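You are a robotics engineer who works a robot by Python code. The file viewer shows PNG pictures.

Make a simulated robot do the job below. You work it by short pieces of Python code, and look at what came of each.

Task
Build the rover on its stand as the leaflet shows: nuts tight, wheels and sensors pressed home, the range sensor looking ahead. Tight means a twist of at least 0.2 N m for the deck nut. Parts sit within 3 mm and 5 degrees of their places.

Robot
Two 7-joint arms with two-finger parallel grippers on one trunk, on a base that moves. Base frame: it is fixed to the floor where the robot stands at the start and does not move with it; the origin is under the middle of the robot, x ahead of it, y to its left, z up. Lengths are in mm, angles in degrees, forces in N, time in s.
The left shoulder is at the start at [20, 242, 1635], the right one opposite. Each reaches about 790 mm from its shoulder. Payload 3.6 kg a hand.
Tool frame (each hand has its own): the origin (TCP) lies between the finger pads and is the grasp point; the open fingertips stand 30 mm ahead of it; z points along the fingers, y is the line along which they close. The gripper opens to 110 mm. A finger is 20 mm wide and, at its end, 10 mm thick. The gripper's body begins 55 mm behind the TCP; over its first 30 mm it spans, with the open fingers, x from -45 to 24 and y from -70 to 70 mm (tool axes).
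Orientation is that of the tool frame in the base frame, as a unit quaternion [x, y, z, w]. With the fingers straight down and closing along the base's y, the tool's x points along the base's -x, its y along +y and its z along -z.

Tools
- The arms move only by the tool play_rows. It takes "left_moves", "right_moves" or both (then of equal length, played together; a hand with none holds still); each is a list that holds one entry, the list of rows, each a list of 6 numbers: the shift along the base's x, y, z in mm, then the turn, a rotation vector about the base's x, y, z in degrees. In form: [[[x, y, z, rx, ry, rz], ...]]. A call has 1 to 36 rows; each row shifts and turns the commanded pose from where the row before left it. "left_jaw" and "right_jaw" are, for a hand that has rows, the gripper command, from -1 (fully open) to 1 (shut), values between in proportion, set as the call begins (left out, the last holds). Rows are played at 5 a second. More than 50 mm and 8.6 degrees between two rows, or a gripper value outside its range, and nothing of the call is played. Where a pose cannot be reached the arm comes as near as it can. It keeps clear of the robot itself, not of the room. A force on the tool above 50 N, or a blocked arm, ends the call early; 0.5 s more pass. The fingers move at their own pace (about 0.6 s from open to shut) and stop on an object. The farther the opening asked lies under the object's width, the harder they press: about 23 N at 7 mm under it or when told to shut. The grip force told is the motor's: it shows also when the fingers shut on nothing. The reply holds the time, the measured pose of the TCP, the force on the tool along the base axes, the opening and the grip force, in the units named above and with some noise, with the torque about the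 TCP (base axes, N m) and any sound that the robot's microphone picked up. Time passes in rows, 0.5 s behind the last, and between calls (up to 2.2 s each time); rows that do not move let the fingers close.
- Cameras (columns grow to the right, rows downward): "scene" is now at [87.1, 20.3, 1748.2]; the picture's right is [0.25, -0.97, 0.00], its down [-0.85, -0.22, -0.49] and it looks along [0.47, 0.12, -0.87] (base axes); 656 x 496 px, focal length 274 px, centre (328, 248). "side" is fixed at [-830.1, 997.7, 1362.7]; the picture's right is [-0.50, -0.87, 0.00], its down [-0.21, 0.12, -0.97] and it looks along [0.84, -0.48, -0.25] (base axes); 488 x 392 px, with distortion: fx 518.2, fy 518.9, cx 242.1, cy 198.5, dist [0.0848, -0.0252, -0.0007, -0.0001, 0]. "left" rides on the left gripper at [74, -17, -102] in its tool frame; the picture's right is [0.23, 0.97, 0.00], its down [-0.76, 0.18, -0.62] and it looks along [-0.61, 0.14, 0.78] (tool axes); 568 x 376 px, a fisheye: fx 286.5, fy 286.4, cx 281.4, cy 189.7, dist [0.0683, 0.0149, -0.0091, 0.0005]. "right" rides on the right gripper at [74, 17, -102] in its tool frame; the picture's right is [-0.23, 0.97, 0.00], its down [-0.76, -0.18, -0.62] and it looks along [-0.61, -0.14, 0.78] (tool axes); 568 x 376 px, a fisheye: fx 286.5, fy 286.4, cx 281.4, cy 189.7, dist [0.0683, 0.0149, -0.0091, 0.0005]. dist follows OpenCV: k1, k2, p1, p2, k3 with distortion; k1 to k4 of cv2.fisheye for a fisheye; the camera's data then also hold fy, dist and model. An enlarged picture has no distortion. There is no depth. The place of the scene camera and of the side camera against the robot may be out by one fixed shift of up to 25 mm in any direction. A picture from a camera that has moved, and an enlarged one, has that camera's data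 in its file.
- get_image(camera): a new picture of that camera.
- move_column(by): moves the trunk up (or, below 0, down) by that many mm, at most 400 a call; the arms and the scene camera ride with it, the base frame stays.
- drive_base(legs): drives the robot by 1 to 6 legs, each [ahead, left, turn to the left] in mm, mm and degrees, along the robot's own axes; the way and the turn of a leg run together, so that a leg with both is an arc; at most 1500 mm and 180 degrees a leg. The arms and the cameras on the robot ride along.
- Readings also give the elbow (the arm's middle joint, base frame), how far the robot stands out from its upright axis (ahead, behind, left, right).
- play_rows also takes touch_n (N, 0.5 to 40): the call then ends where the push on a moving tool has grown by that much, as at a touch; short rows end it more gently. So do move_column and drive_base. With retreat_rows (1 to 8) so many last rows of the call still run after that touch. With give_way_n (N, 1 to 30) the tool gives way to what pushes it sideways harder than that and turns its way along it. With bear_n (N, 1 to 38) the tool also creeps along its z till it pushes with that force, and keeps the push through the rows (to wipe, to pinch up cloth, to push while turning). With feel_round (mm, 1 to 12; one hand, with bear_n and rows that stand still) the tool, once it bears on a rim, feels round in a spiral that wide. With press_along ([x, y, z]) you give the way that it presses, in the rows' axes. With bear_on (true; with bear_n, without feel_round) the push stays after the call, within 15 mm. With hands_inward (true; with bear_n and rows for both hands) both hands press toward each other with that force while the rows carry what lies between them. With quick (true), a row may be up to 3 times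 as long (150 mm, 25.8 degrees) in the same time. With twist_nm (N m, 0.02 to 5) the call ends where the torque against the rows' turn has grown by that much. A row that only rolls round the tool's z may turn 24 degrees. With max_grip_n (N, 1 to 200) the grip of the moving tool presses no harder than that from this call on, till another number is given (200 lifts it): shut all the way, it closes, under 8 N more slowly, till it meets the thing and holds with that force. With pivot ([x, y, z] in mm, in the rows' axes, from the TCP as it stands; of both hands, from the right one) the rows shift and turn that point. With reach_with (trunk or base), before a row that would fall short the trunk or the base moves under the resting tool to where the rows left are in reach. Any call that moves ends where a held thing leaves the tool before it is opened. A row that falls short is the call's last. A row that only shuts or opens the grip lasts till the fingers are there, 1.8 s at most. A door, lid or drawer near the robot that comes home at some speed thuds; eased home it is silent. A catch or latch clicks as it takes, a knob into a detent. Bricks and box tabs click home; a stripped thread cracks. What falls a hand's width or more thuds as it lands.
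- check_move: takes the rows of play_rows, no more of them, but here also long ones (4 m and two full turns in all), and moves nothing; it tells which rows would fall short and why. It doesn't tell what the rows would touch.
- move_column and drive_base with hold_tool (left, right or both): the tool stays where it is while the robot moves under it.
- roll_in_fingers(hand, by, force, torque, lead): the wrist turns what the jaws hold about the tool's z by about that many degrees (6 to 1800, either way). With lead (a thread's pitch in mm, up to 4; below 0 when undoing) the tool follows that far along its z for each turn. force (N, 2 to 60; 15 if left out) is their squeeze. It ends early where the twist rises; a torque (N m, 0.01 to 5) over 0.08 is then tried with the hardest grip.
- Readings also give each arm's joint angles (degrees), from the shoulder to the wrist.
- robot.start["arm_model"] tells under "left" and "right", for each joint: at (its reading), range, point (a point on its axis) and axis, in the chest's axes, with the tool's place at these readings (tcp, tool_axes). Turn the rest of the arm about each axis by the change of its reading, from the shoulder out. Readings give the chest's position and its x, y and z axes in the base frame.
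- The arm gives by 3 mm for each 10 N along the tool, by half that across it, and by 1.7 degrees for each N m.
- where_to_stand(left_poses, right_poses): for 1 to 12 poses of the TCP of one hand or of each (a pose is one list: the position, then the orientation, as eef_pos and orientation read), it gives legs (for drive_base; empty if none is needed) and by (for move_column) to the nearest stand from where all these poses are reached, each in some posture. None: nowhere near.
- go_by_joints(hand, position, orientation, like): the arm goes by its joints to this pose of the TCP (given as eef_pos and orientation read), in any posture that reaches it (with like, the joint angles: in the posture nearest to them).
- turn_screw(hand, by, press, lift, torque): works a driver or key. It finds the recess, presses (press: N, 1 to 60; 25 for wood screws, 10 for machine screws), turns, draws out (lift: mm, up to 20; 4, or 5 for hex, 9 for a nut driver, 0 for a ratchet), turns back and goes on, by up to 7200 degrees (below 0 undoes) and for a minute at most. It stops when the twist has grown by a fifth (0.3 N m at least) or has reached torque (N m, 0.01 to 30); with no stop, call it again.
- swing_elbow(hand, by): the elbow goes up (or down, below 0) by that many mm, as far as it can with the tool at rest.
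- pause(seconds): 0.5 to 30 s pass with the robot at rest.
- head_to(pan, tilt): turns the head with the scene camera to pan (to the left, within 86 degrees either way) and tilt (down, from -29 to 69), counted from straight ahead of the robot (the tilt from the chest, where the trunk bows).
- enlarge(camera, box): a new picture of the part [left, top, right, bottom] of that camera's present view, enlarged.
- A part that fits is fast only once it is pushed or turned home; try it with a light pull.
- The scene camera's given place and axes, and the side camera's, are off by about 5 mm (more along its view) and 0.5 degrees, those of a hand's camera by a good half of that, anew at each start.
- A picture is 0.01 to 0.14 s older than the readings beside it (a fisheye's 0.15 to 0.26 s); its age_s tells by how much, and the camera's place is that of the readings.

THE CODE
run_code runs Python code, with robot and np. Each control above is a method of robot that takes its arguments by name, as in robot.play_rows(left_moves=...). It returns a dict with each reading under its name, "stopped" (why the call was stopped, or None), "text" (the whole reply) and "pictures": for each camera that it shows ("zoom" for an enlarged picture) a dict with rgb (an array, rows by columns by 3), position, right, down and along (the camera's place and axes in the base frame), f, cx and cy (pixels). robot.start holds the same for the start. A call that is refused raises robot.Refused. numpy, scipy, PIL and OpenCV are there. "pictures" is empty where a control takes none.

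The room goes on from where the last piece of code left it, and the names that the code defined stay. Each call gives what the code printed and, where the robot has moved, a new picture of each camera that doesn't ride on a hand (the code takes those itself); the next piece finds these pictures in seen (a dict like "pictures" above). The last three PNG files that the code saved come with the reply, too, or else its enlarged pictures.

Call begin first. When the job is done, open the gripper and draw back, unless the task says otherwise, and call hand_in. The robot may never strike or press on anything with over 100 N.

Request:
begin()

```text
The code runs in /workdir/runs/start0.
t: 0.0
left_eef_pos: [274.3, 490.9, 1193.2]
left_orientation: [0.0, 1.0, 0.0, 0.0]
left_contact_force: [-0.6, -0.4, -0.4]
left_wrist_torque: [-0.02, -0.04, -0.03]
left_grip_width: 110.0
left_grasp_force: 0.0
left_joint angles: [-14.1, 38.1, 15.4, 98.6, 76.8, -112.7, 30.4]
left_elbow: [-11.1, 439.4, 1393.1]
right_eef_pos: [383.4, -148.0, 1123.6]
right_orientation: [0.001, 1.0, 0.0, 0.0]
right_contact_force: [0.3, 1.0, -0.1]
right_wrist_torque: [0.02, -0.02, -0.03]
right_grip_width: 110.0
right_grasp_force: 0.1
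right_joint angles: [10.0, -4.7, -11.7, 81.1, 34.2, -112.2, 49.0]
right_elbow: [104.6, -210.8, 1334.9]
trunk travel left (down, up): [-748.0, 15.0]
robot x, y, heading: [-3.0, -1.2, -0.0]
stands out: [443.0, 270.0, 562.0, 299.0]
chest position: [0.5, 1.2, 1635.4]
chest axes: [[1.0, 0.0, 0.0001], [0.0, 1.0, -0.0002], [-0.0001, 0.0002, 1.0]]
head pan, tilt: [14.6, 60.9]
at 0 s; pictures: scene, side
```

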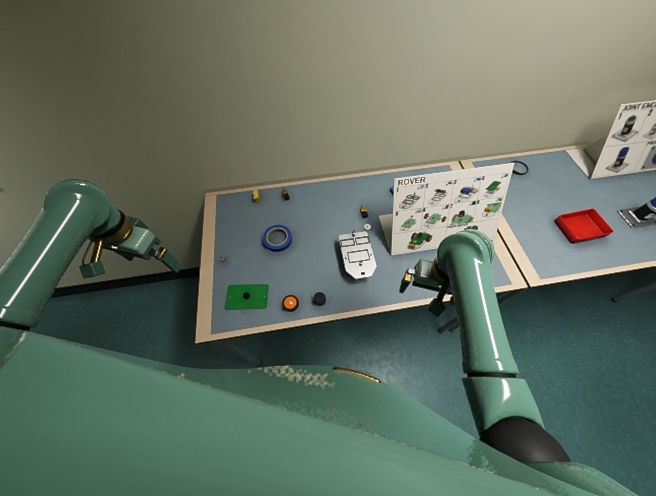

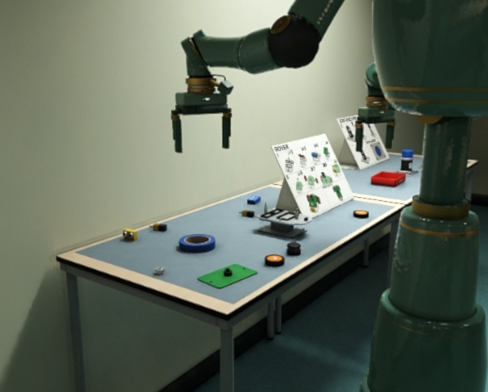

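```python
from PIL import Image
import os
print(robot.start.keys())
print(robot.start['arm_model'])
def save(p,name):
    Image.fromarray(np.asarray(p['rgb']).astype('uint8')).save(name)
r=robot.enlarge(camera='scene',box=[385,160,525,266]); save(r['pictures']['zoom'],'a.png'); print({k:v for k,v in r['pictures']['zoom'].items() if k!='rgb'}, r['pictures']['zoom']['rgb'].shape)
r=robot.enlarge(camera='scene',box=[205,175,405,325]); save(r['pictures']['zoom'],'b.png')
r=robot.enlarge(camera='side',box=[110,130,390,310]); save(r['pictures']['zoom'],'c.png')
print(r['text'])
```

```text
dict_keys(['stopped', 'text', 't', 'left_eef_pos', 'left_orientation', 'left_contact_force', 'left_wrist_torque', 'left_grip_width', 'left_grasp_force', 'left_joint angles', 'left_elbow', 'right_eef_pos', 'right_orientation', 'right_contact_force', 'right_wrist_torque', 'right_grip_width', 'right_grasp_force', 'right_joint angles', 'right_elbow', 'trunk travel left (down, up)', 'robot x, y, heading', 'stands out', 'chest position', 'chest axes', 'head pan, tilt', 'pictures', 'arm_model'])
{'left': {'at': [-14.08, 38.05, 15.36, 98.59, 76.79, -112.69, 30.38], 'range': [[-66.0, 170.0], [-23.0, 147.0], [-147.0, 147.0], [2.0, 144.0], [-164.0, 164.0], [-164.0, 164.0], [-172.0, 172.0]], 'point': [[19.6, 173.4, 0.3], [19.6, 241.4, 0.3], [1.7, 299.1, -71.2], [-11.6, 439.9, -240.2], [78.6, 469.1, -259.0], [273.0, 491.4, -251.3], [273.0, 491.5, -306.3]], 'axis': [[0.0, -1.0, -0.0002], [0.97, 0.0, -0.243], [0.1913, -0.6165, 0.7637], [0.1125, -0.7592, -0.641], [-0.9927, -0.1142, -0.039], [-0.4375, -0.7475, 0.4998], [0.0002, -0.0005, 1.0]], 'slides': [False, False, False, False, False, False, False], 'tcp': [273.0, 491.5, -441.3], 'tool_axes': [[-1.0, -0.0005, 0.0002], [-0.0005, 1.0, 0.0005], [-0.0002, 0.0005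, -1.0]]}, 'right': {'at': [10.0, -4.69, -11.73, 81.15, 34.18, -112.23, 48.97], 'range': [[-66.0, 170.0], [-23.0, 147.0], [-147.0, 147.0], [2.0, 144.0], [-164.0, 164.0], [-164.0, 164.0], [-172.0, 172.0]], 'point': [[19.6, -174.0, 0.2], [19.6, -242.0, 0.2], [35.8, -234.3, -91.7], [101.7, -210.5, -300.6], [192.4, -189.4, -326.6], [383.6, -147.8, -320.1], [383.6, -147.7, -375.1]], 'axis': [[0.0, -1.0, -0.0002], [-0.9848, 0.0, -0.1738], [0.1732, 0.082, -0.9815], [0.2141, -0.9758, -0.0437], [0.9765, 0.2128, 0.0333], [0.6531, -0.5684, -0.5004], [-0.0002, 0.0002, -1.0]], 'slides': [False, False, False, False, False, False, False], 'tcp': [383.6, -147.7, -510.1], 'tool_axes': [[-1.0, 0.0, 0.0002], [0.0, 1.0, 0.0002], [-0.0002, 0.0002, -1.0]]}}
{'position': array([  87.1,   20.3, 1748.2]), 'right': array([ 2.515e-01, -9.679e-01,  1.000e-04]), 'down': array([-0.8459, -0.2199, -0.4859]), 'along': array([ 0.4703,  0.1221, -0.874 ]), 'f': 1280.5, 'cx': -266.3, 'cy': 411.8, 'age_s': 0.043} (496, 656, 3)
1.75 times; it has an f, cx and cy of its own
at 0 s; pictures: a.png, b.png, c.png
```

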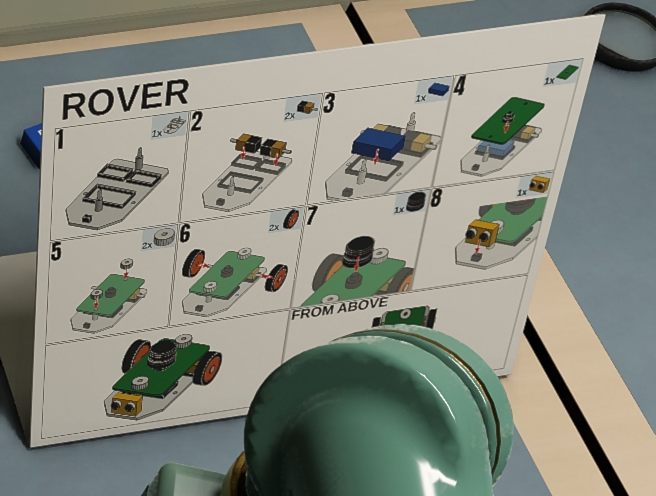

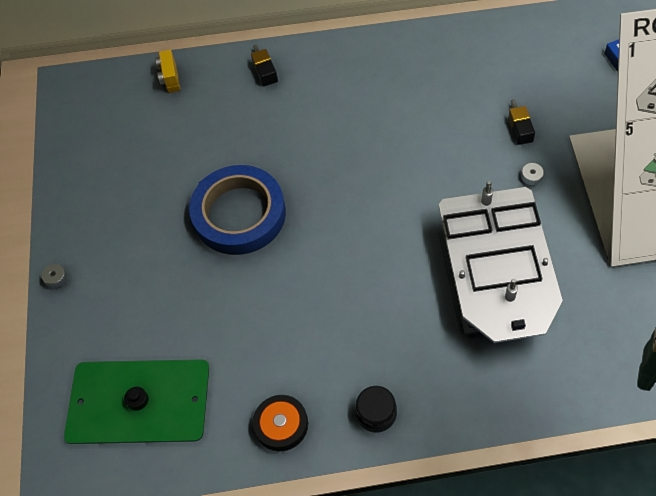

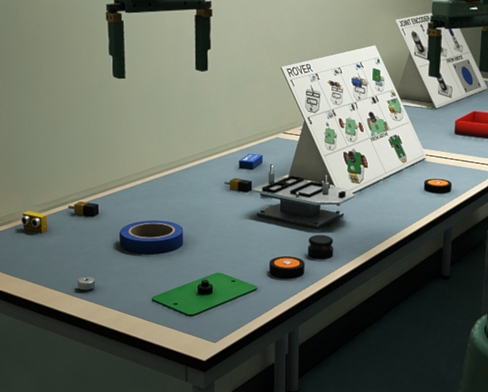

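```python
def zoom(cam,box,name=None):
    r=robot.enlarge(camera=cam,box=[int(round(b)) for b in box]); p=r['pictures']['zoom']
    if name: save(p,name)
    return p
def up(p,k,name,box=None):
    im=Image.fromarray(np.asarray(p['rgb']).astype('uint8'))
    if box: im=im.crop(box)
    im.resize((int(im.width*k),int(im.height*k)),Image.BICUBIC).save(name)
p=zoom('scene',[392,170,462,223]); up(p,1.7,'a.png')
p=zoom('scene',[448,165,518,218]); up(p,1.7,'b.png')
p=zoom('scene',[390,203,490,258]); up(p,1.7,'c.png')
```

```text
at 0 s; pictures: a.png, b.png, c.png
```

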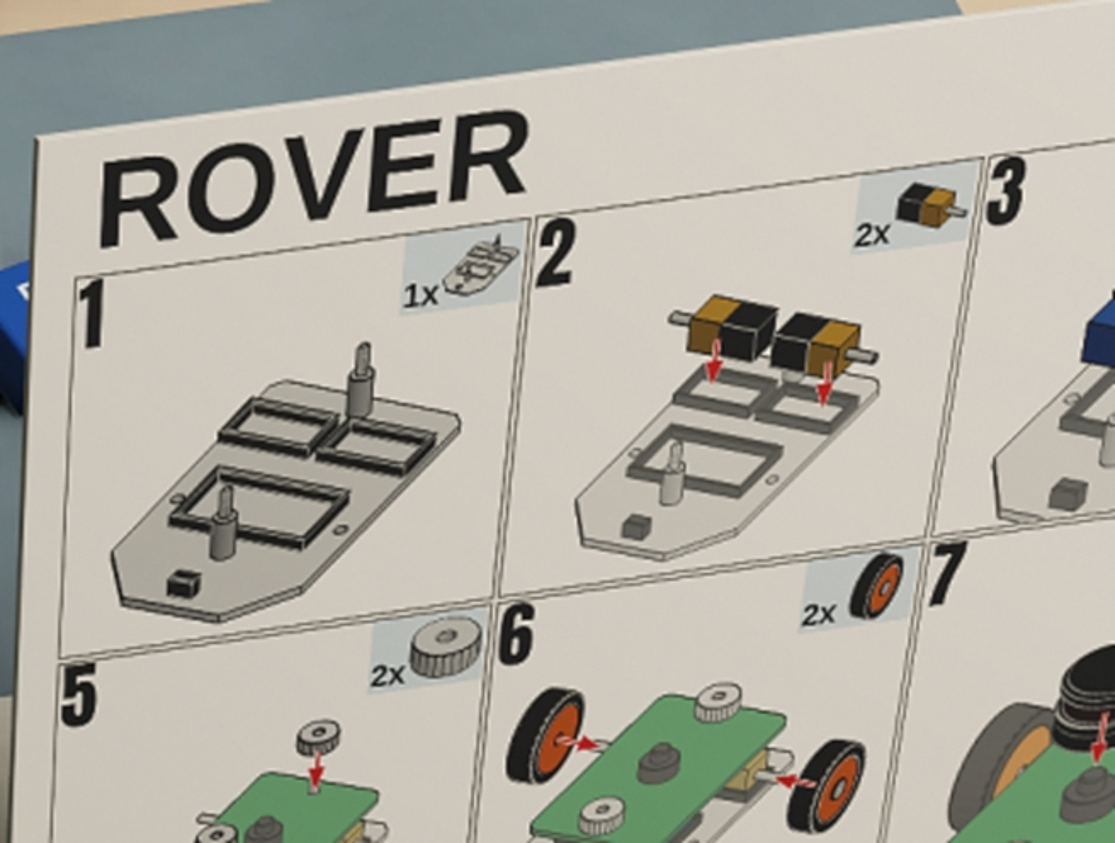

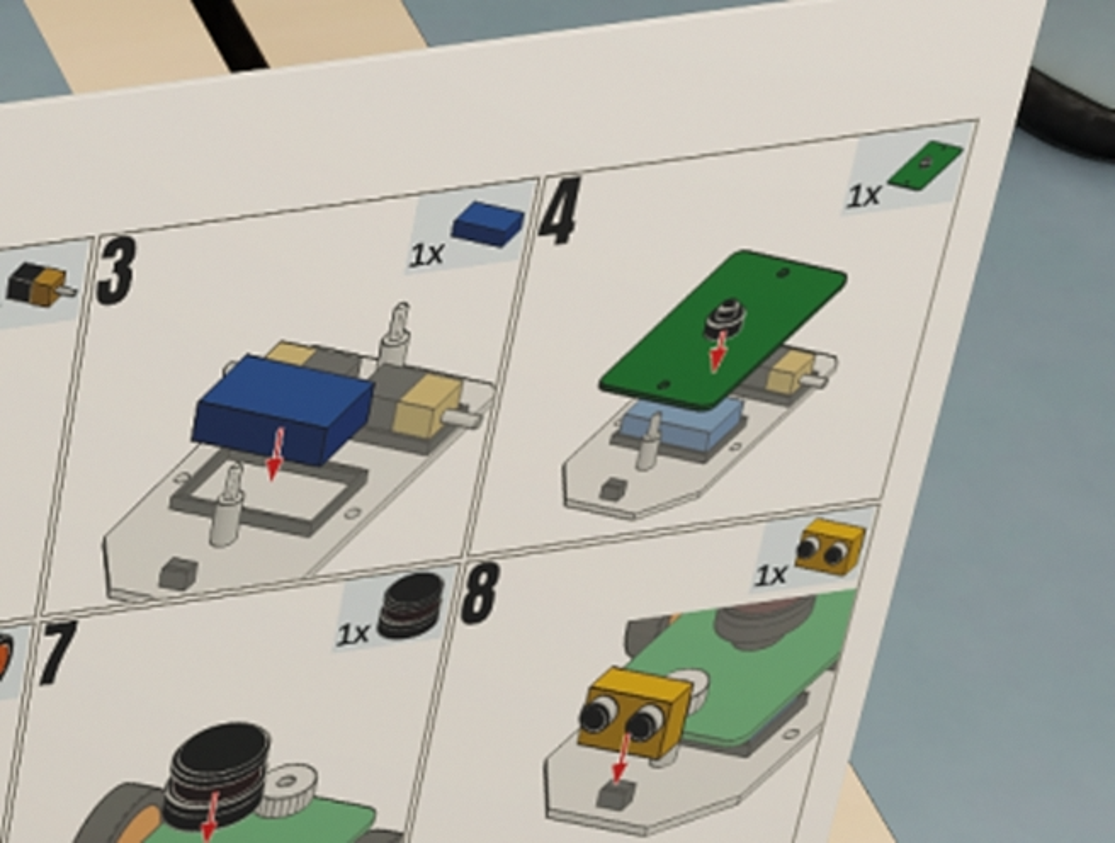

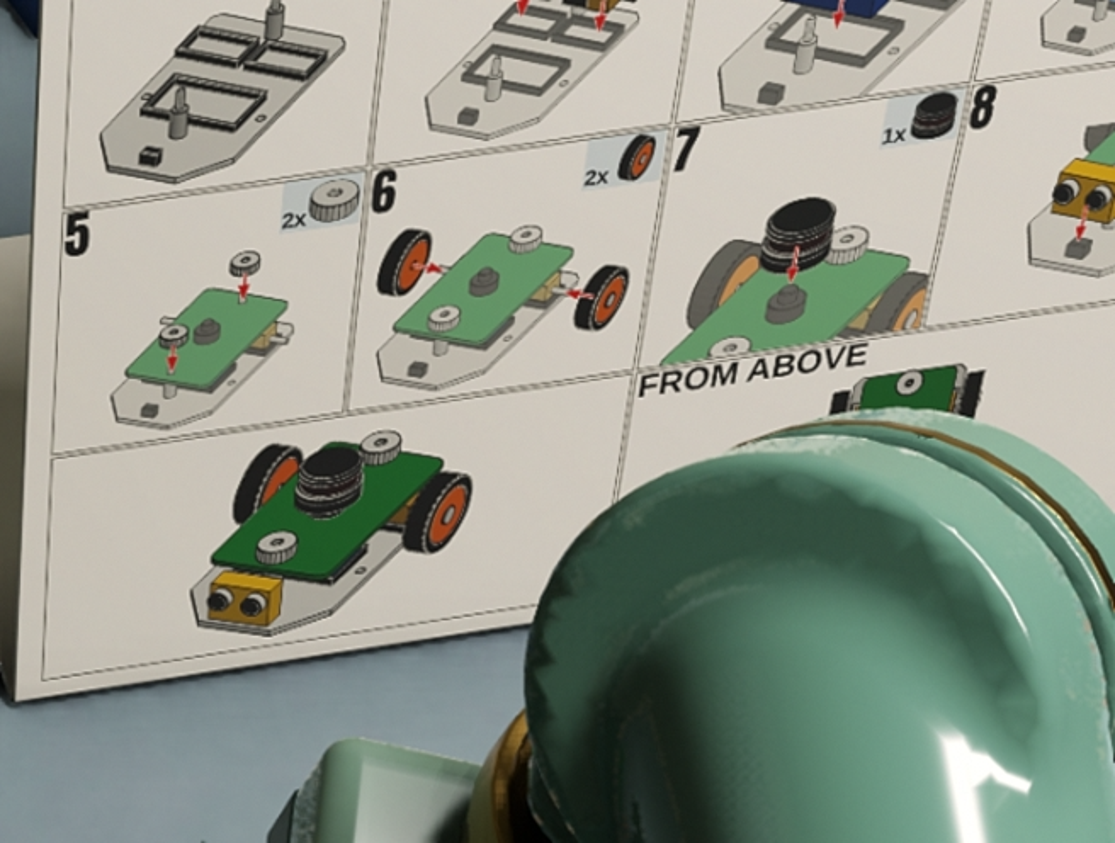

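```python
import cv2
from scipy.spatial.transform import Rotation as R
def ray(p,u,v):
    f=p['f']; fy=p.get('fy',f)
    if p.get('dist') is not None and np.any(np.array(p['dist'])!=0):
        K=np.array([[f,0,p['cx']],[0,fy,p['cy']],[0,0,1.]])
        pt=np.array([[[u,v]]],float)
        if 'fish' in str(p.get('model','')):
            q=cv2.fisheye.undistortPoints(pt,K,np.array(p['dist'],float))[0,0]
        else:
            q=cv2.undistortPoints(pt,K,np.array(p['dist'],float))[0,0]
    else:
        q=[(u-p['cx'])/f,(v-p['cy'])/fy]
    d=np.array(p['along'])+q[0]*np.array(p['right'])+q[1]*np.array(p['down'])
    return np.array(p['position'],float),d/np.linalg.norm(d)
def onz(p,u,v,z):
    o,d=ray(p,u,v); return o+d*(z-o[2])/d[2]
def proj(p,X):
    X=np.array(X,float)-np.array(p['position'])
    c=np.array([X@p['right'],X@p['down'],X@p['along']])
    f=p['f']; fy=p.get('fy',f)
    if p.get('dist') is not None and np.any(np.array(p['dist'])!=0):
        K=np.array([[f,0,p['cx']],[0,fy,p['cy']],[0,0,1.]])
        if 'fish' in str(p.get('model','')):
            return cv2.fisheye.projectPoints(c.reshape(1,1,3),np.zeros(3),np.zeros(3),K,np.array(p['dist'],float))[0][0,0]
        return cv2.projectPoints(c.reshape(1,1,3),np.zeros(3),np.zeros(3),K,np.array(p['dist'],float))[0][0,0]
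    return np.array([p['cx']+f*c[0]/c[2],p['cy']+fy*c[1]/c[2]])
def tri(obs):
    A=np.zeros((3,3));b=np.zeros(3);rs=[]
    for p,u,v in obs:
        o,d=ray(p,u,v); M=np.eye(3)-np.outer(d,d); A+=M;b+=M@o; rs.append((o,M))
    X=np.linalg.solve(A,b)
    return X,[round(float(np.linalg.norm(M@(X-o))),2) for o,M in rs]
np.set_printoptions(precision=2,suppress=True)
zs=zoom('scene',[205,175,405,325]); zd=zoom('side',[110,130,390,310])
print({k:v for k,v in zd.items() if k!='rgb'})
for n,a,b in [('nutA',(53,273),(85,280)),('wheel',(280,420),(286,262)),('lidar',(376,403),(320,240)),('deckpeg',(134,394),(205,283)),('deckcorner',(65,441),(191,316)),('tablecorner',None,None)]:
    if a: print(n,tri([(zs,*a),(zd,*b)]))
r=robot.get_image(camera='left'); pl=r['pictures']['left']; print({k:v for k,v in pl.items() if k!='rgb'}); up(pl,1.5,'a.png')
r=robot.get_image(camera='right'); pr=r['pictures']['right']; up(pr,1.5,'b.png')
```

```text
{'position': array([-830.1,  997.7, 1362.7]), 'right': array([-0.5 , -0.87,  0.  ]), 'down': array([-0.21,  0.12, -0.97]), 'along': array([ 0.84, -0.48, -0.25]), 'f': 908.7, 'cx': 230.3, 'cy': 158.3, 'age_s': 0.03}
nutA (array([442.99, 531.96, 824.9 ]), [1.72, 1.72])
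wheel (array([341.25, 221.64, 830.39]), [1.84, 1.84])
lidar (array([380.94, 126.91, 840.16]), [1.04, 1.04])
deckpeg (array([328.22, 380.66, 830.61]), [0.53, 0.53])
deckcorner (array([265.72, 437.79, 812.74]), [0.21, 0.21])
{'position': array([ 199.1,  475.4, 1296.4]), 'right': array([-0.23,  0.97,  0.  ]), 'down': array([0.76, 0.18, 0.62]), 'along': array([ 0.61,  0.14, -0.78]), 'f': 286.5, 'cx': 281.4, 'cy': 189.7, 'fy': 286.4, 'dist': array([ 0.07,  0.01, -0.01,  0.  ]), 'model': 'fisheye', 'age_s': 0.231}
at 0 s; pictures: a.png, b.png
```

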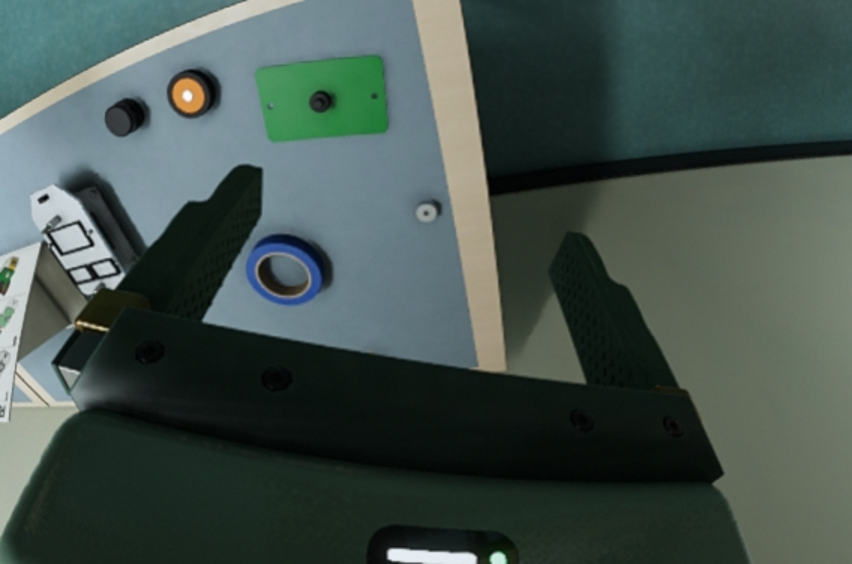

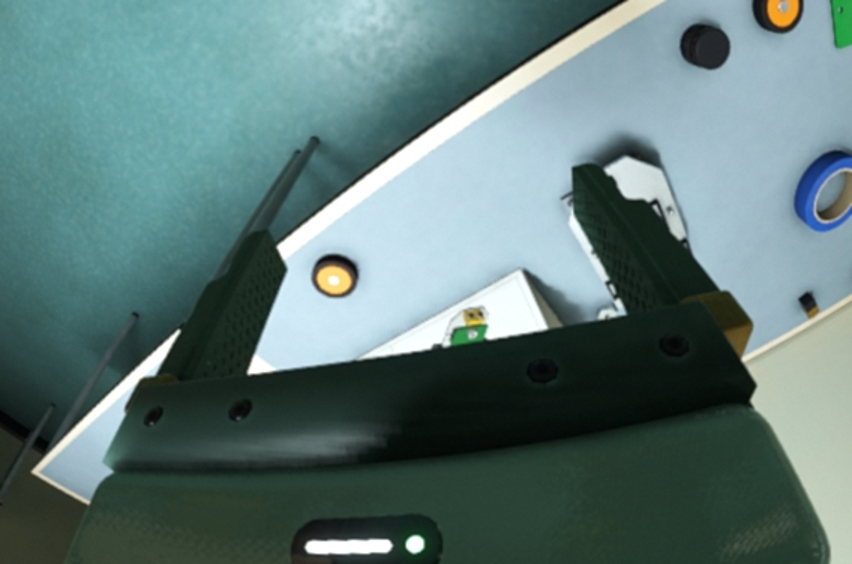

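```python
def projN(p,X):
    X=np.asarray(X,float)-np.array(p['position'])
    c=np.stack([X@p['right'],X@p['down'],X@p['along']],-1)
    f=p['f']; fy=p.get('fy',f)
    z=np.maximum(c[...,2],1e-3)
    a=c[...,0]/z; b=c[...,1]/z
    if p.get('dist') is not None and np.any(np.array(p['dist'])!=0):
        k=np.array(p['dist'],float)
        if 'fish' in str(p.get('model','')):
            r=np.hypot(a,b)+1e-12; t=np.arctan(r); td=t*(1+k[0]*t**2+k[1]*t**4+k[2]*t**6+k[3]*t**8); a=a*td/r; b=b*td/r
        else:
            r2=a*a+b*b; s=1+k[0]*r2+k[1]*r2**2+k[4]*r2**3
            a,b=a*s+2*k[2]*a*b+k[3]*(r2+2*a*a), b*s+k[2]*(r2+2*b*b)+2*k[3]*a*b
    return np.stack([p['cx']+f*a,p['cy']+fy*b],-1)
def ortho(p,xr,yr,z,s,name=None,grid=None,marks=[]):
    # picture: up=+x, left=+y ; s px per mm
    H=int((xr[1]-xr[0])*s); W=int((yr[1]-yr[0])*s)
    xs=xr[1]-(np.arange(H)+.5)/s; ys=yr[1]-(np.arange(W)+.5)/s
    X=np.stack(np.broadcast_arrays(xs[:,None],ys[None,:],z),-1)
    uv=projN(p,X).astype('float32')
    im=cv2.remap(np.ascontiguousarray(p['rgb']).astype('uint8'),uv[...,0],uv[...,1],cv2.INTER_CUBIC)
    if grid:
        ov=im.copy()
        for x in np.arange(np.ceil(xr[0]/grid)*grid,xr[1],grid):
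            v=int((xr[1]-x)*s); cv2.line(ov,(0,v),(W,v),(255,255,0),1); cv2.putText(im,str(int(x)),(2,v-2),0,.45,(255,0,255),1); cv2.putText(ov,str(int(x)),(2,v-2),0,.45,(255,0,255),1)
        for y in np.arange(np.ceil(yr[0]/grid)*grid,yr[1],grid):
            u=int((yr[1]-y)*s); cv2.line(ov,(u,0),(u,H),(255,255,0),1); cv2.putText(im,str(int(y)),(u+2,12),0,.45,(255,0,255),1); cv2.putText(ov,str(int(y)),(u+2,12),0,.45,(255,0,255),1)
        im=cv2.addWeighted(im,.7,ov,.3,0)
    for m in marks:
        cv2.drawMarker(im,(int((yr[1]-m[1])*s),int((xr[1]-m[0])*s)),(255,0,0),cv2.MARKER_CROSS,12,1)
    if name: Image.fromarray(im).save(name)
    return im
z0=zoom('scene',[190,130,540,395])
ortho(z0,(200,900),(-500,650),815,1.0,'a.png',grid=100);
```

```text
at 0 s; pictures: a.png
```

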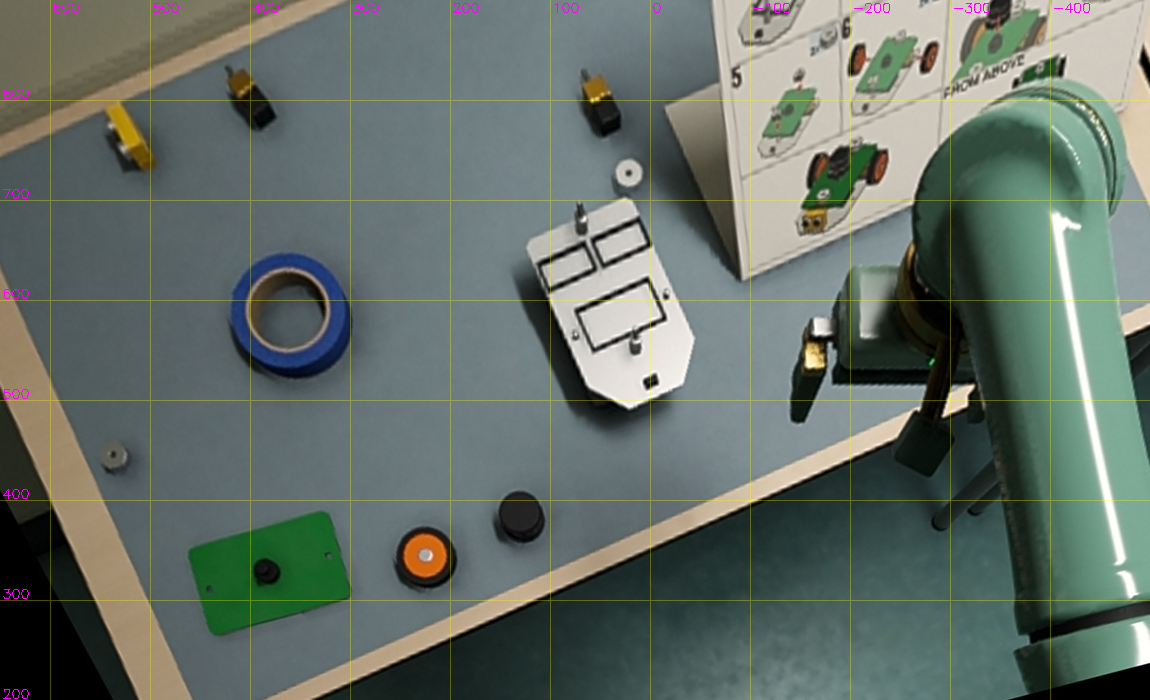

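```python
ps=robot.get_image(camera='scene')['pictures']['scene']; pd=robot.get_image(camera='side')['pictures']['side']
print('leaf top-left',tri([(ps,394.6,178.5),(pd,271.5,167.5)]))
print('leaf top-right',tri([(ps,514,163.5),(pd,326,155.5)]))
zd=zoom('side',[225,120,385,250],'a.png'); zs=zoom('scene',[330,150,530,300],'b.png')
# trunk silhouettes in side picture
for n,(u,v) in dict(trunkL=(373,60),trunkBottom=(390,108),col1=(420,150),col2=(403,250),col3=(378,320)).items():
    o,d=ray(pd,u,v); t=-(o[:2]@d[:2])/(d[:2]@d[:2]); X=o+t*d; print(n,X,np.linalg.norm(X[:2]))
def qdown(yaw):
    return (R.from_euler('z',yaw,degrees=True)*R.from_quat([0,1,0,0])).as_quat().tolist()
for poses in ([[570,30,880]+qdown(24)],[[790,400,825]+qdown(24)],[[760,520,825]+qdown(24)],[[930,-50,825]+qdown(24)]):
    print(robot.where_to_stand(left_poses=poses)['text'])
```

```text
leaf top-left (array([ 810.53,  -49.17, 1000.58]), [19.1, 19.1])
leaf top-right (array([1032.45, -488.37,  974.29]), [18.22, 18.22])
trunkL [ 107.38  113.9  1374.29] 156.53861753054656
trunkBottom [  78.73   77.78 1265.72] 110.66776143997708
col1 [  27.16   23.91 1168.92] 36.18078875126565
col2 [ 41.26  37.44 916.92] 55.71624577592943
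col3 [ 74.58  72.96 720.07] 104.3330785350853
legs: [[75.0, 0.0, 0.0]]
by: -500.0
legs: [[300.0, -75.0, 0.0]]
by: -500.0
legs: [[225.0, 75.0, 0.0], [0.0, 0.0, -15.0]]
by: -500.0
legs: [[375.0, -225.0, 0.0]]
by: -500.0
at 0 s; pictures: scene, side, a.png, b.png
```

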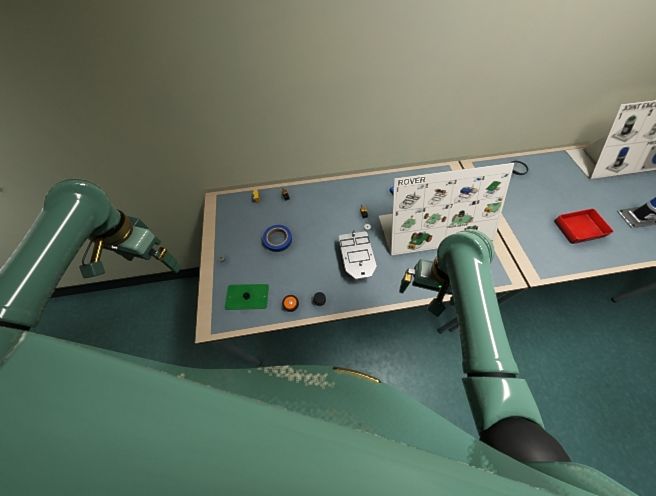

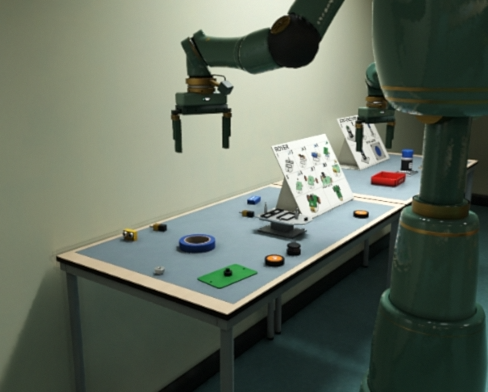

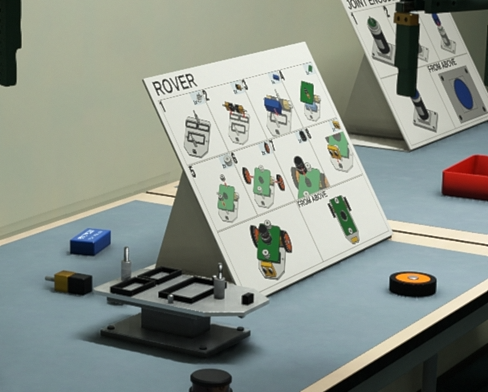

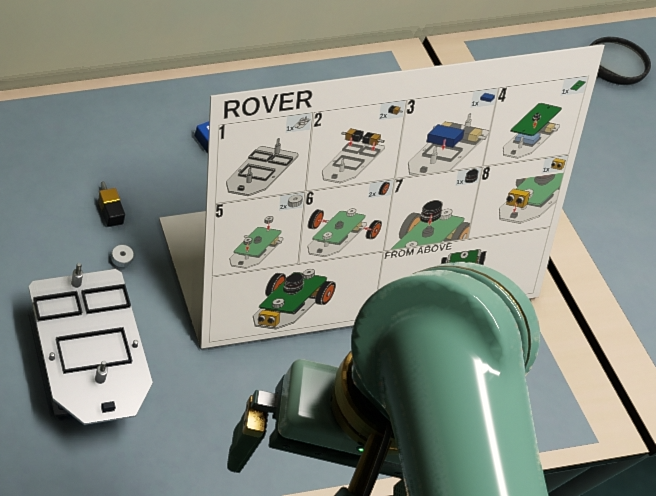

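```python
c24,s24=np.cos(np.radians(24)),np.sin(np.radians(24))
def uv_(X): return np.array([X[0]*c24+X[1]*s24,-X[0]*s24+X[1]*c24,X[2]])
for n,a,b in [('leafTL',(211,96),(142,79)),('leafTR',(603,46),(305,41)),('stud rear',(79,265),(126,248)),('stud front',(102,363),(220,263)),('peg',(108,405),(247,295)),('motor',(111,200),(72,275))]:
    X,e=tri([(zs,*a),(zd,*b)]); print(n,X,e,uv_(X))
for n,a in [('leafBL',(202,348)),('leafBack',(159,218))]:
    X=onz(zs,*a,810); print(n,X,uv_(X))
for n,a,z in [('batt',(90,236),826),('wheel2',(412,278),826)]:
    X=onz(zd,*a,z); print(n,X,uv_(X))
for a in [(195,343),(205,191),(529,286),(459,160)]:
    X=onz(ps,*a,810); print('table corner',X,uv_(X))
```

```text
leafTL [ 752.66  -29.08 1079.78] [1.84, 1.84] [ 675.76 -332.7  1079.78]
leafTR [ 915.49 -407.19 1085.  ] [1.36, 1.36] [ 670.72 -744.35 1085.  ]
stud rear [636.5   65.28 907.4 ] [1.31, 1.31] [ 608.02 -199.26  907.4 ]
stud front [521.29  16.49 910.52] [0.84, 0.84] [ 482.93 -196.96  910.52]
peg [490.71   0.85 879.34] [1.23, 1.23] [ 448.63 -198.81  879.34]
motor [787.12  49.48 836.75] [0.51, 0.51] [ 739.2  -274.95  836.75]
leafBL [621.67 -94.81 810.  ] [ 529.36 -339.47  810.  ]
leafBack [794.58 -14.9  810.  ] [ 719.83 -336.79  810.  ]
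batt [982.39 -93.32 826.  ] [ 859.5  -484.83  826.  ]
wheel2 [ 596.66 -334.93  826.  ] [ 408.84 -548.66  826.  ]
table corner [136.12 484.68 810.  ] [321.49 387.42 810.  ]
table corner [734.67 752.15 810.  ] [977.08 388.3  810.  ]
table corner [ 622.83 -596.84  810.  ] [ 326.23 -798.57  810.  ]
table corner [1214.74 -333.24  810.  ] [ 974.18 -798.51  810.  ]
at 0 s; pictures: none, as the robot has not moved
```

```python
import time
from scipy.optimize import least_squares
AM=robot.start['arm_model']
RT=R.from_euler('z',24,degrees=True)
def W(u,v=None,z=None):
    a=np.array(u if v is None else [u,v,z],float); return RT.apply(a)
def T(X): return RT.inv().apply(np.array(X,float))
S=dict(robot.start)
def upd(r):
    for k,v in r.items():
        if k not in('pictures',): S[k]=v
    return r
def pose(h): return np.array(S[h+'_eef_pos'],float),R.from_quat(S[h+'_orientation'])
def chest(): return np.array(S['chest position'],float),np.array(S['chest axes'],float).T
def fk(h,q):
    m=AM[h]; Rm=np.eye(3); t=np.zeros(3); pts=[]
    for i in range(7):
        p=np.array(m['point'][i]); a=np.array(m['axis'][i]); a=a/np.linalg.norm(a)
        pts.append(Rm@p+t)
        Ri=R.from_rotvec(a*np.radians(q[i]-m['at'][i])).as_matrix()
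        t=Rm@(p-Ri@p)+t; Rm=Rm@Ri
    return Rm@np.array(m['tcp'])+t, Rm@np.array(m['tool_axes']).T, np.array(pts)
def Rdown(yaw=0,tilt=0,roll=0):
    # yaw in table frame; tilt>0: fingers lean away (toward tool -x), camera on the near side
    return RT*R.from_euler('z',yaw,degrees=True)*R.from_euler('y',-tilt,degrees=True)*R.from_euler('x',roll,degrees=True)*R.from_quat([0,1,0,0])
def show(r=None):
    if r is not None and r.get('stopped'): print('STOPPED:',r['stopped'])
    for h in('left','right'):
        p,Rr=pose(h); M=(RT.inv()*Rr).as_matrix()
        print(h,'uvz',T(p),'z',M[:,2],'y',M[:,1],'F',T(S[h+'_contact_force']),'w',S[h+'_grip_width'],'g',S[h+'_grasp_force'],'elb',T(S[h+'_elbow']).round(0))
    b=S['robot x, y, heading']; print('base',T([b[0],b[1],0])[:2],round(b[2]-24,2),'chest z',S['chest position'][2],'t',S['t'])
def mkrows(p0,R0,p1,R1,step=40,astep=7.5,n=None):
    dp=np.array(p1)-p0; rv=(R1*R0.inv()).as_rotvec(degrees=True)
    if n is None: n=max(1,int(np.ceil(max(np.linalg.norm(dp)/step,np.linalg.norm(rv)/astep))))
    return [list(map(float,np.r_[dp/n,rv/n])) for _ in range(n)]
def play(h,rows,jaw=None,**kw):
    r=None
    for i in range(0,len(rows),36):
        a={h+'_moves':[rows[i:i+36]]}
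        if jaw is not None: a[h+'_jaw']=float(jaw)
        r=upd(robot.play_rows(**a,**kw))
        if r['stopped']: print('STOPPED:',r['stopped']); break
    return r
def move(h,uvz=None,Rr=None,jaw=None,step=40,astep=7.5,hold=0,**kw):
    p0,R0=pose(h); p1=p0 if uvz is None else W(uvz); R1=R0 if Rr is None else Rr
    r=play(h,mkrows(p0,R0,p1,R1,step,astep)+[[0]*6]*hold,jaw,**kw)
    p,Rq=pose(h); e=np.linalg.norm(p-p1); ea=(Rq*R1.inv()).magnitude()*57.3
    if e>3 or ea>1.5: print(f'{h} off by {e:.1f} mm {ea:.1f} deg', T(p))
    return r
def chk(h,uvz,Rr):
    p0,R0=pose(h); rows=mkrows(p0,R0,W(uvz),Rr,n=1)
    return robot.check_move(**{h+'_moves':[rows]})['text']
def jw(w): return 1-2*w/110.
def pic(c):
    r=upd(robot.get_image(camera=c)); return r['pictures'][c]
for h in('left','right'):
    p,Rm,_=fk(h,S[h+'_joint angles']); c,A=chest(); print(c+A@p,pose(h)[0])
show()
print(robot.check_move(right_moves=[[[0,-100,0,0,0,0]]])['text'])
print(robot.get_image(camera='right')['text'])
```

```text
[ 273.51  493.08 1194.33] [ 274.3  490.9 1193.2]
[ 384.04 -146.54 1125.13] [ 383.4 -148.  1123.6]
left uvz [ 450.25  336.89 1193.2 ] z [ 0.  0. -1.] y [0.41 0.91 0.  ] F [-0.71 -0.12 -0.4 ] w 110.0 g 0.0 elb [ 169.  406. 1393.]
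right uvz [ 290.06 -291.15 1123.6 ] z [ 0.  0. -1.] y [0.41 0.91 0.  ] F [ 0.68  0.79 -0.1 ] w 110.0 g 0.1 elb [  10. -235. 1335.]
base [-3.23  0.12] -24.0 chest z 1635.4 t 0.0
every row is in reach
taken
at 0 s; pictures: scene, side
```

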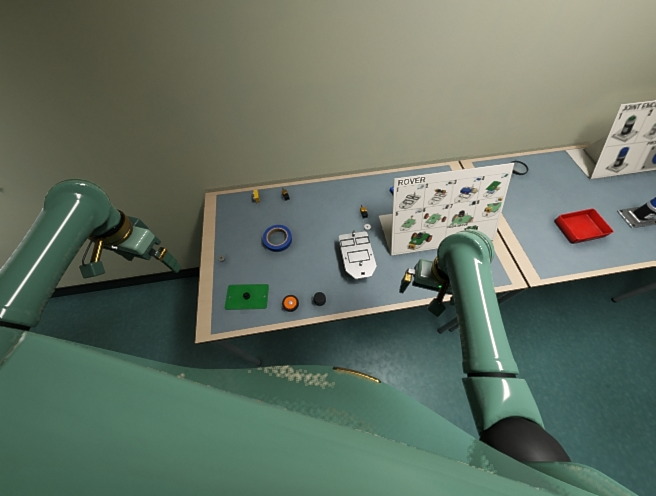

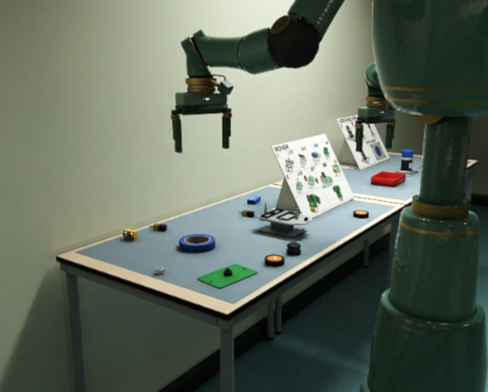

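```python
r=upd(robot.drive_base(legs=[[0,0,24]])); show(r); print(r['stands out'])
r=upd(robot.head_to(pan=-30,tilt=45))
ps=pic('scene')
a=proj(ps,W(600,-540,930)); print(a)
zoom('scene',[a[0]-90,a[1]-70,a[0]+90,a[1]+66],'a.png')
a=proj(ps,W(560,-640,870)); zoom('scene',[a[0]-36,a[1]-27,a[0]+36,a[1]+27],'b.png')
up(pic('left'),1.3,'c.png')
```

```text
left uvz [ 274.99  490.78 1192.9 ] z [ 0.  0. -1.] y [0. 1. 0.] F [ 0.75  0.21 -0.3 ] w 110.0 g 0.1 elb [ -10.  443. 1394.]
right uvz [ 384.13 -147.71 1123.7 ] z [ 0.  0. -1.] y [-0.  1.  0.] F [ 0.06 -0.36  0.7 ] w 110.0 g 0.0 elb [ 101. -212. 1333.]
base [ 2.81 -0.81] 0.1 chest z 1635.4 t 1.8
[444.0, 306.0, 562.0, 300.0]
[371.15 277.63]
at 3 s; pictures: scene, side, a.png, b.png, c.png
```

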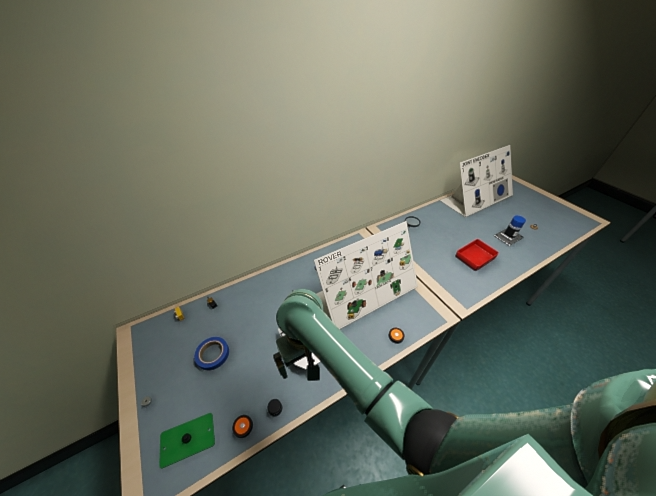

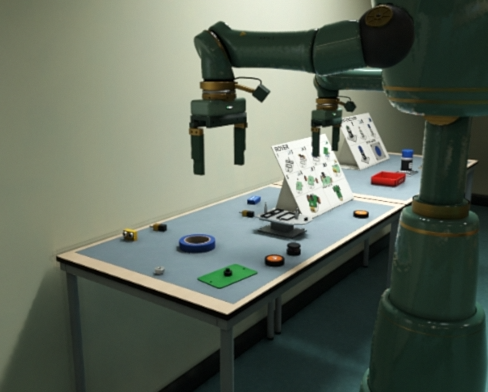

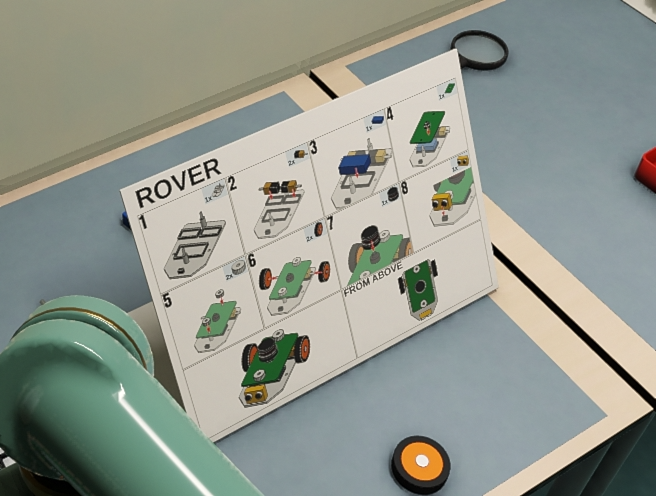

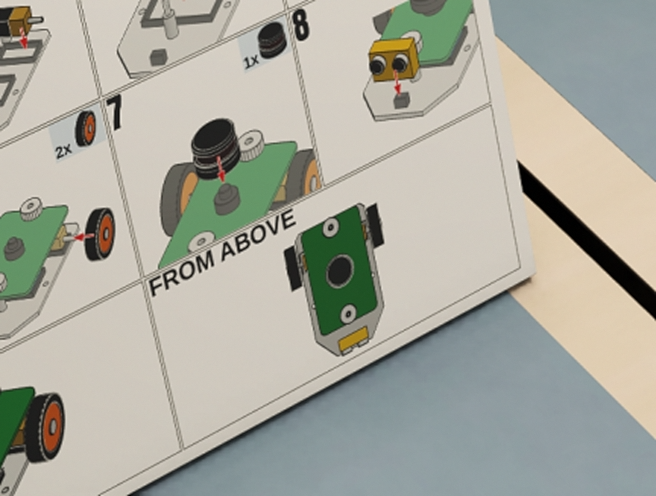

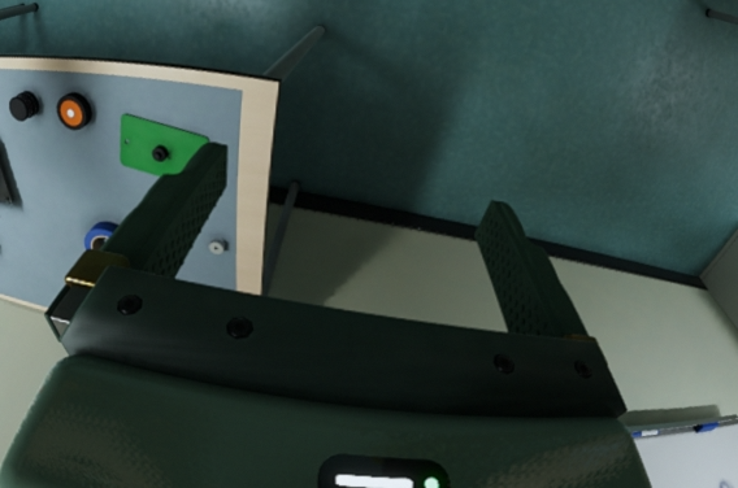

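```python
print(chk('left',[275,491,1193],Rdown(-100)))
move('left',[275,491,1193],Rdown(-100,10)); show(); print(S['left_joint angles'])
pl=pic('left'); im=np.rot90(pl['rgb'],2); Image.fromarray(im.astype('uint8')).resize((1136,752),Image.BICUBIC).save('a.png')
```

```text
every row is in reach
left uvz [ 275.06  491.19 1192.8 ] z [-0.03 -0.17 -0.98] y [ 0.98 -0.18 -0.  ] F [-0.07 -0.41  0.4 ] w 110.0 g 0.1 elb [   0.  467. 1419.]
right uvz [ 383.95 -147.63 1123.5 ] z [ 0.  0. -1.] y [0. 1. 0.] F [-0.68  0.19  0.3 ] w 110.0 g 0.0 elb [ 103. -212. 1332.]
base [ 2.81 -0.81] 0.0 chest z 1635.9 t 6.8
[-13.2, 45.1, 11.9, 91.5, 90.7, -108.9, -72.6]
at 7 s; pictures: scene, side, a.png
```

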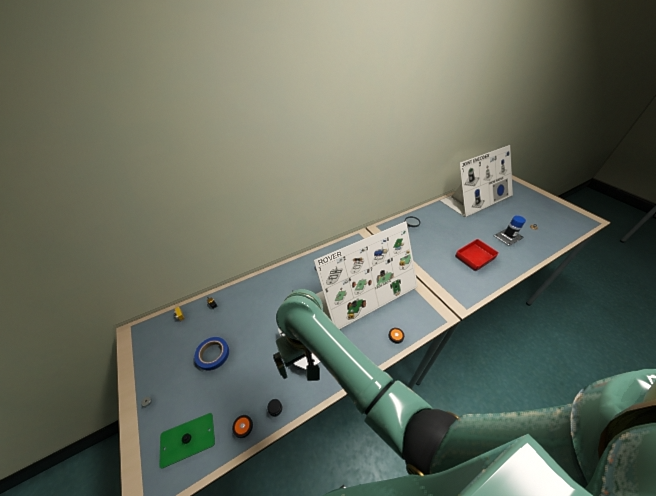

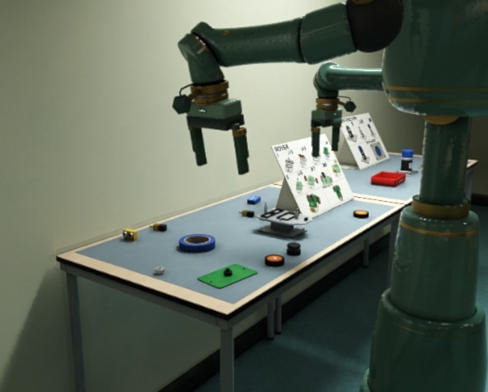

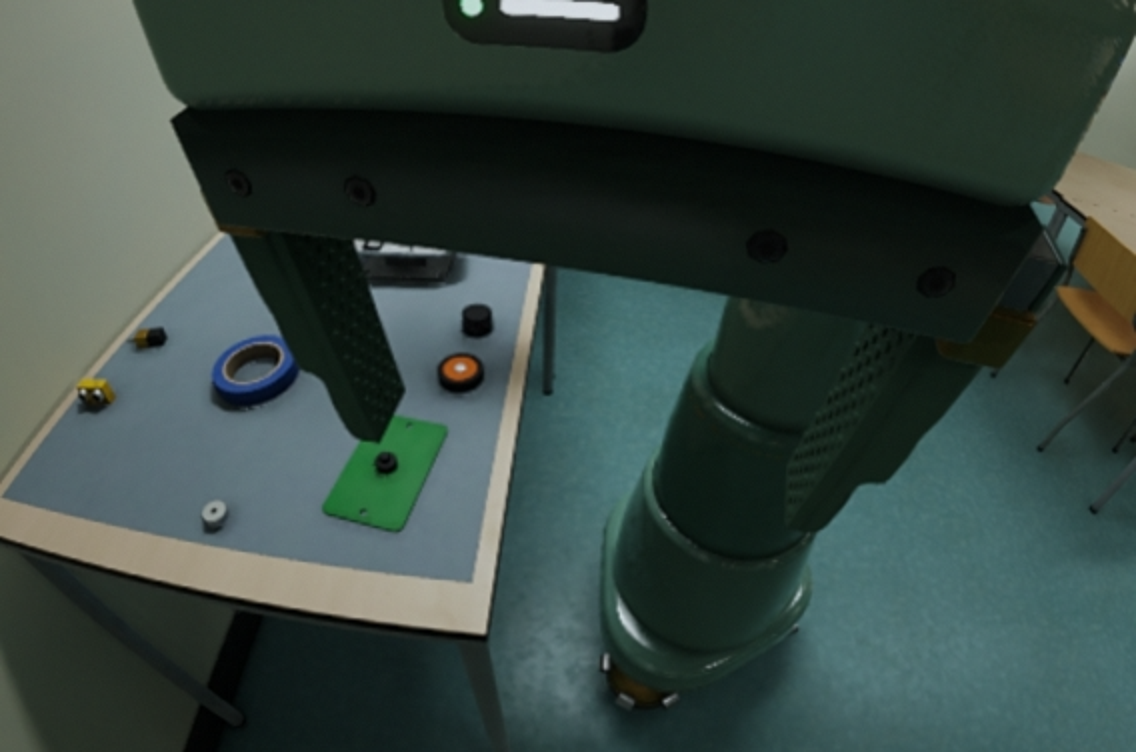

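```python
move('left',[260,300,1130],Rdown(0)); move('right',[260,-260,1130],Rdown(0)); 
r=upd(robot.drive_base(legs=[[140,-200,0]])); show(r)
r=upd(robot.move_column(by=-150,hold_tool='both')); show(r)
move('left',[400,100,1030],Rdown(0)); move('right',[400,-460,1030],Rdown(0)); 
r=upd(robot.move_column(by=-180,hold_tool='both')); show(r)
print(S['left_joint angles'],S['right_joint angles'],S['stands out'])
r=upd(robot.head_to(pan=0,tilt=48))
```

```text
right off by 4.0 mm 0.1 deg [ 256.46 -259.66 1128.1 ]
left uvz [ 397.08   94.79 1129.7 ] z [ 0. -0. -1.] y [-0.  1. -0.] F [-0.86  0.27 -0.1 ] w 110.0 g 0.1 elb [ 106.   96. 1333.]
right uvz [ 394.38 -465.45 1129.4 ] z [-0. -0. -1.] y [ 0.  1. -0.] F [ 0.54 -0.02  0.1 ] w 110.0 g 0.0 elb [ 106. -478. 1329.]
base [ 139.27 -210.88] -0.1 chest z 1635.7 t 13.9
left uvz [ 398.21   93.63 1129.7 ] z [ 0. -0. -1.] y [-0.  1. -0.] F [-0.97 -0.22  0.8 ] w 110.0 g 0.0 elb [ 116.   82. 1266.]
right uvz [ 394.8  -466.73 1129.  ] z [ 0.  0. -1.] y [0. 1. 0.] F [-0.19  0.3   0.5 ] w 110.0 g 0.0 elb [ 113. -442. 1259.]
base [ 139.08 -210.57] -0.1 chest z 1569.6 t 15.5
left off by 3.3 mm 0.1 deg [ 402.28   97.62 1029.9 ]
left uvz [ 402.48   96.33 1031.  ] z [ 0. -0. -1.] y [-0.  1. -0.] F [-0.75  0.77  0.4 ] w 110.0 g 0.0 elb [ 117.   82. 1176.]
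right uvz [ 400.66 -457.74 1032.4 ] z [ 0.  0. -1.] y [0. 1. 0.] F [-0.58 -1.06 -0.5 ] w 110.0 g 0.0 elb [ 118. -445. 1172.]
base [ 139.08 -210.57] -0.1 chest z 1479.9 t 20.2
[-13.5, 8.9, 6.3, 118.4, 59.2, -132.4, 47.5] [-12.8, -1.1, 2.5, 119.7, 50.0, -135.2, 47.6] [323.0, 304.0, 375.0, 321.0]
at 22 s; pictures: scene, side
```

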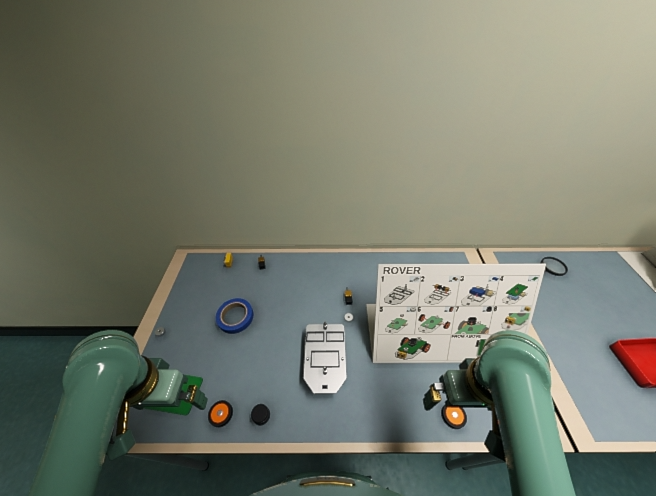

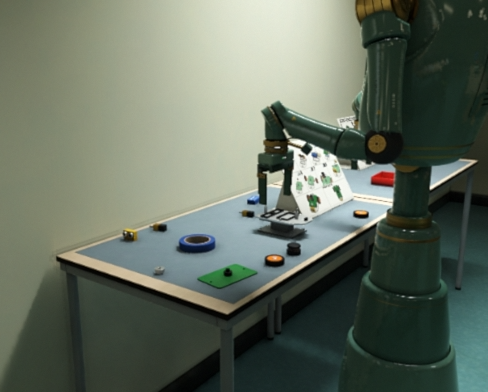

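```python
move('left',[470,110,990],Rdown(0)); move('right',[420,-480,990],Rdown(0)); show()
r=upd(robot.move_column(by=-100,hold_tool='both')); print(r['text'])
```

```text
left off by 3.6 mm 0.3 deg [467.25 112.26 989.5 ]
right off by 3.4 mm 0.2 deg [ 421.62 -482.94  990.3 ]
left uvz [467.31 112.12 989.3 ] z [-0. -0. -1.] y [-0.  1. -0.] F [ 0.46 -0.2   0.1 ] w 110.0 g 0.1 elb [ 178.  103. 1175.]
right uvz [ 421.62 -482.94  990.3 ] z [-0.  0. -1.] y [0. 1. 0.] F [ 0.16  0.37 -0.5 ] w 110.0 g 0.0 elb [ 132. -480. 1170.]
base [ 139.08 -210.57] -0.1 chest z 1479.9 t 23.2
t: 24.7
left_eef_pos: [381.7, 292.5, 989.7]
left_orientation: [-0.208, 0.978, -0.002, 0.0]
left_contact_force: [0.0, 0.4, 0.3]
left_wrist_torque: [0.0, 0.02, 0.02]
left_grip_width: 110.0
left_grasp_force: 0.1
left_joint angles: [-0.1, 8.1, 8.3, 110.2, 64.5, -142.1, 50.6]
left_elbow: [137.8, 154.0, 1108.1]
right_eef_pos: [581.2, -270.1, 990.8]
right_orientation: [-0.207, 0.978, 0.0, 0.0]
right_contact_force: [-0.3, 0.4, 0.0]
right_wrist_torque: [0.01, -0.03, -0.01]
right_grip_width: 110.0
right_grasp_force: 0.1
right_joint angles: [-7.6, -2.5, 8.3, 120.2, 56.3, -144.8, 48.5]
right_elbow: [309.6, -341.1, 1104.7]
right hand out of reach, approached as far as the arm can: row 1
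trunk travel left (down, up): [-528.0, 235.0]
robot x, y, heading: [212.7, -135.8, 23.9]
stands out: [388.0, 304.0, 390.0, 346.0]
chest position: [217.3, -130.0, 1416.7]
chest axes: [[0.9148, 0.4035, -0.0192], [-0.4036, 0.9149, 0.0], [0.0176, 0.0078, 0.9998]]
head pan, tilt: [0.0, 48.1]
at 25 s; pictures: scene, side
```

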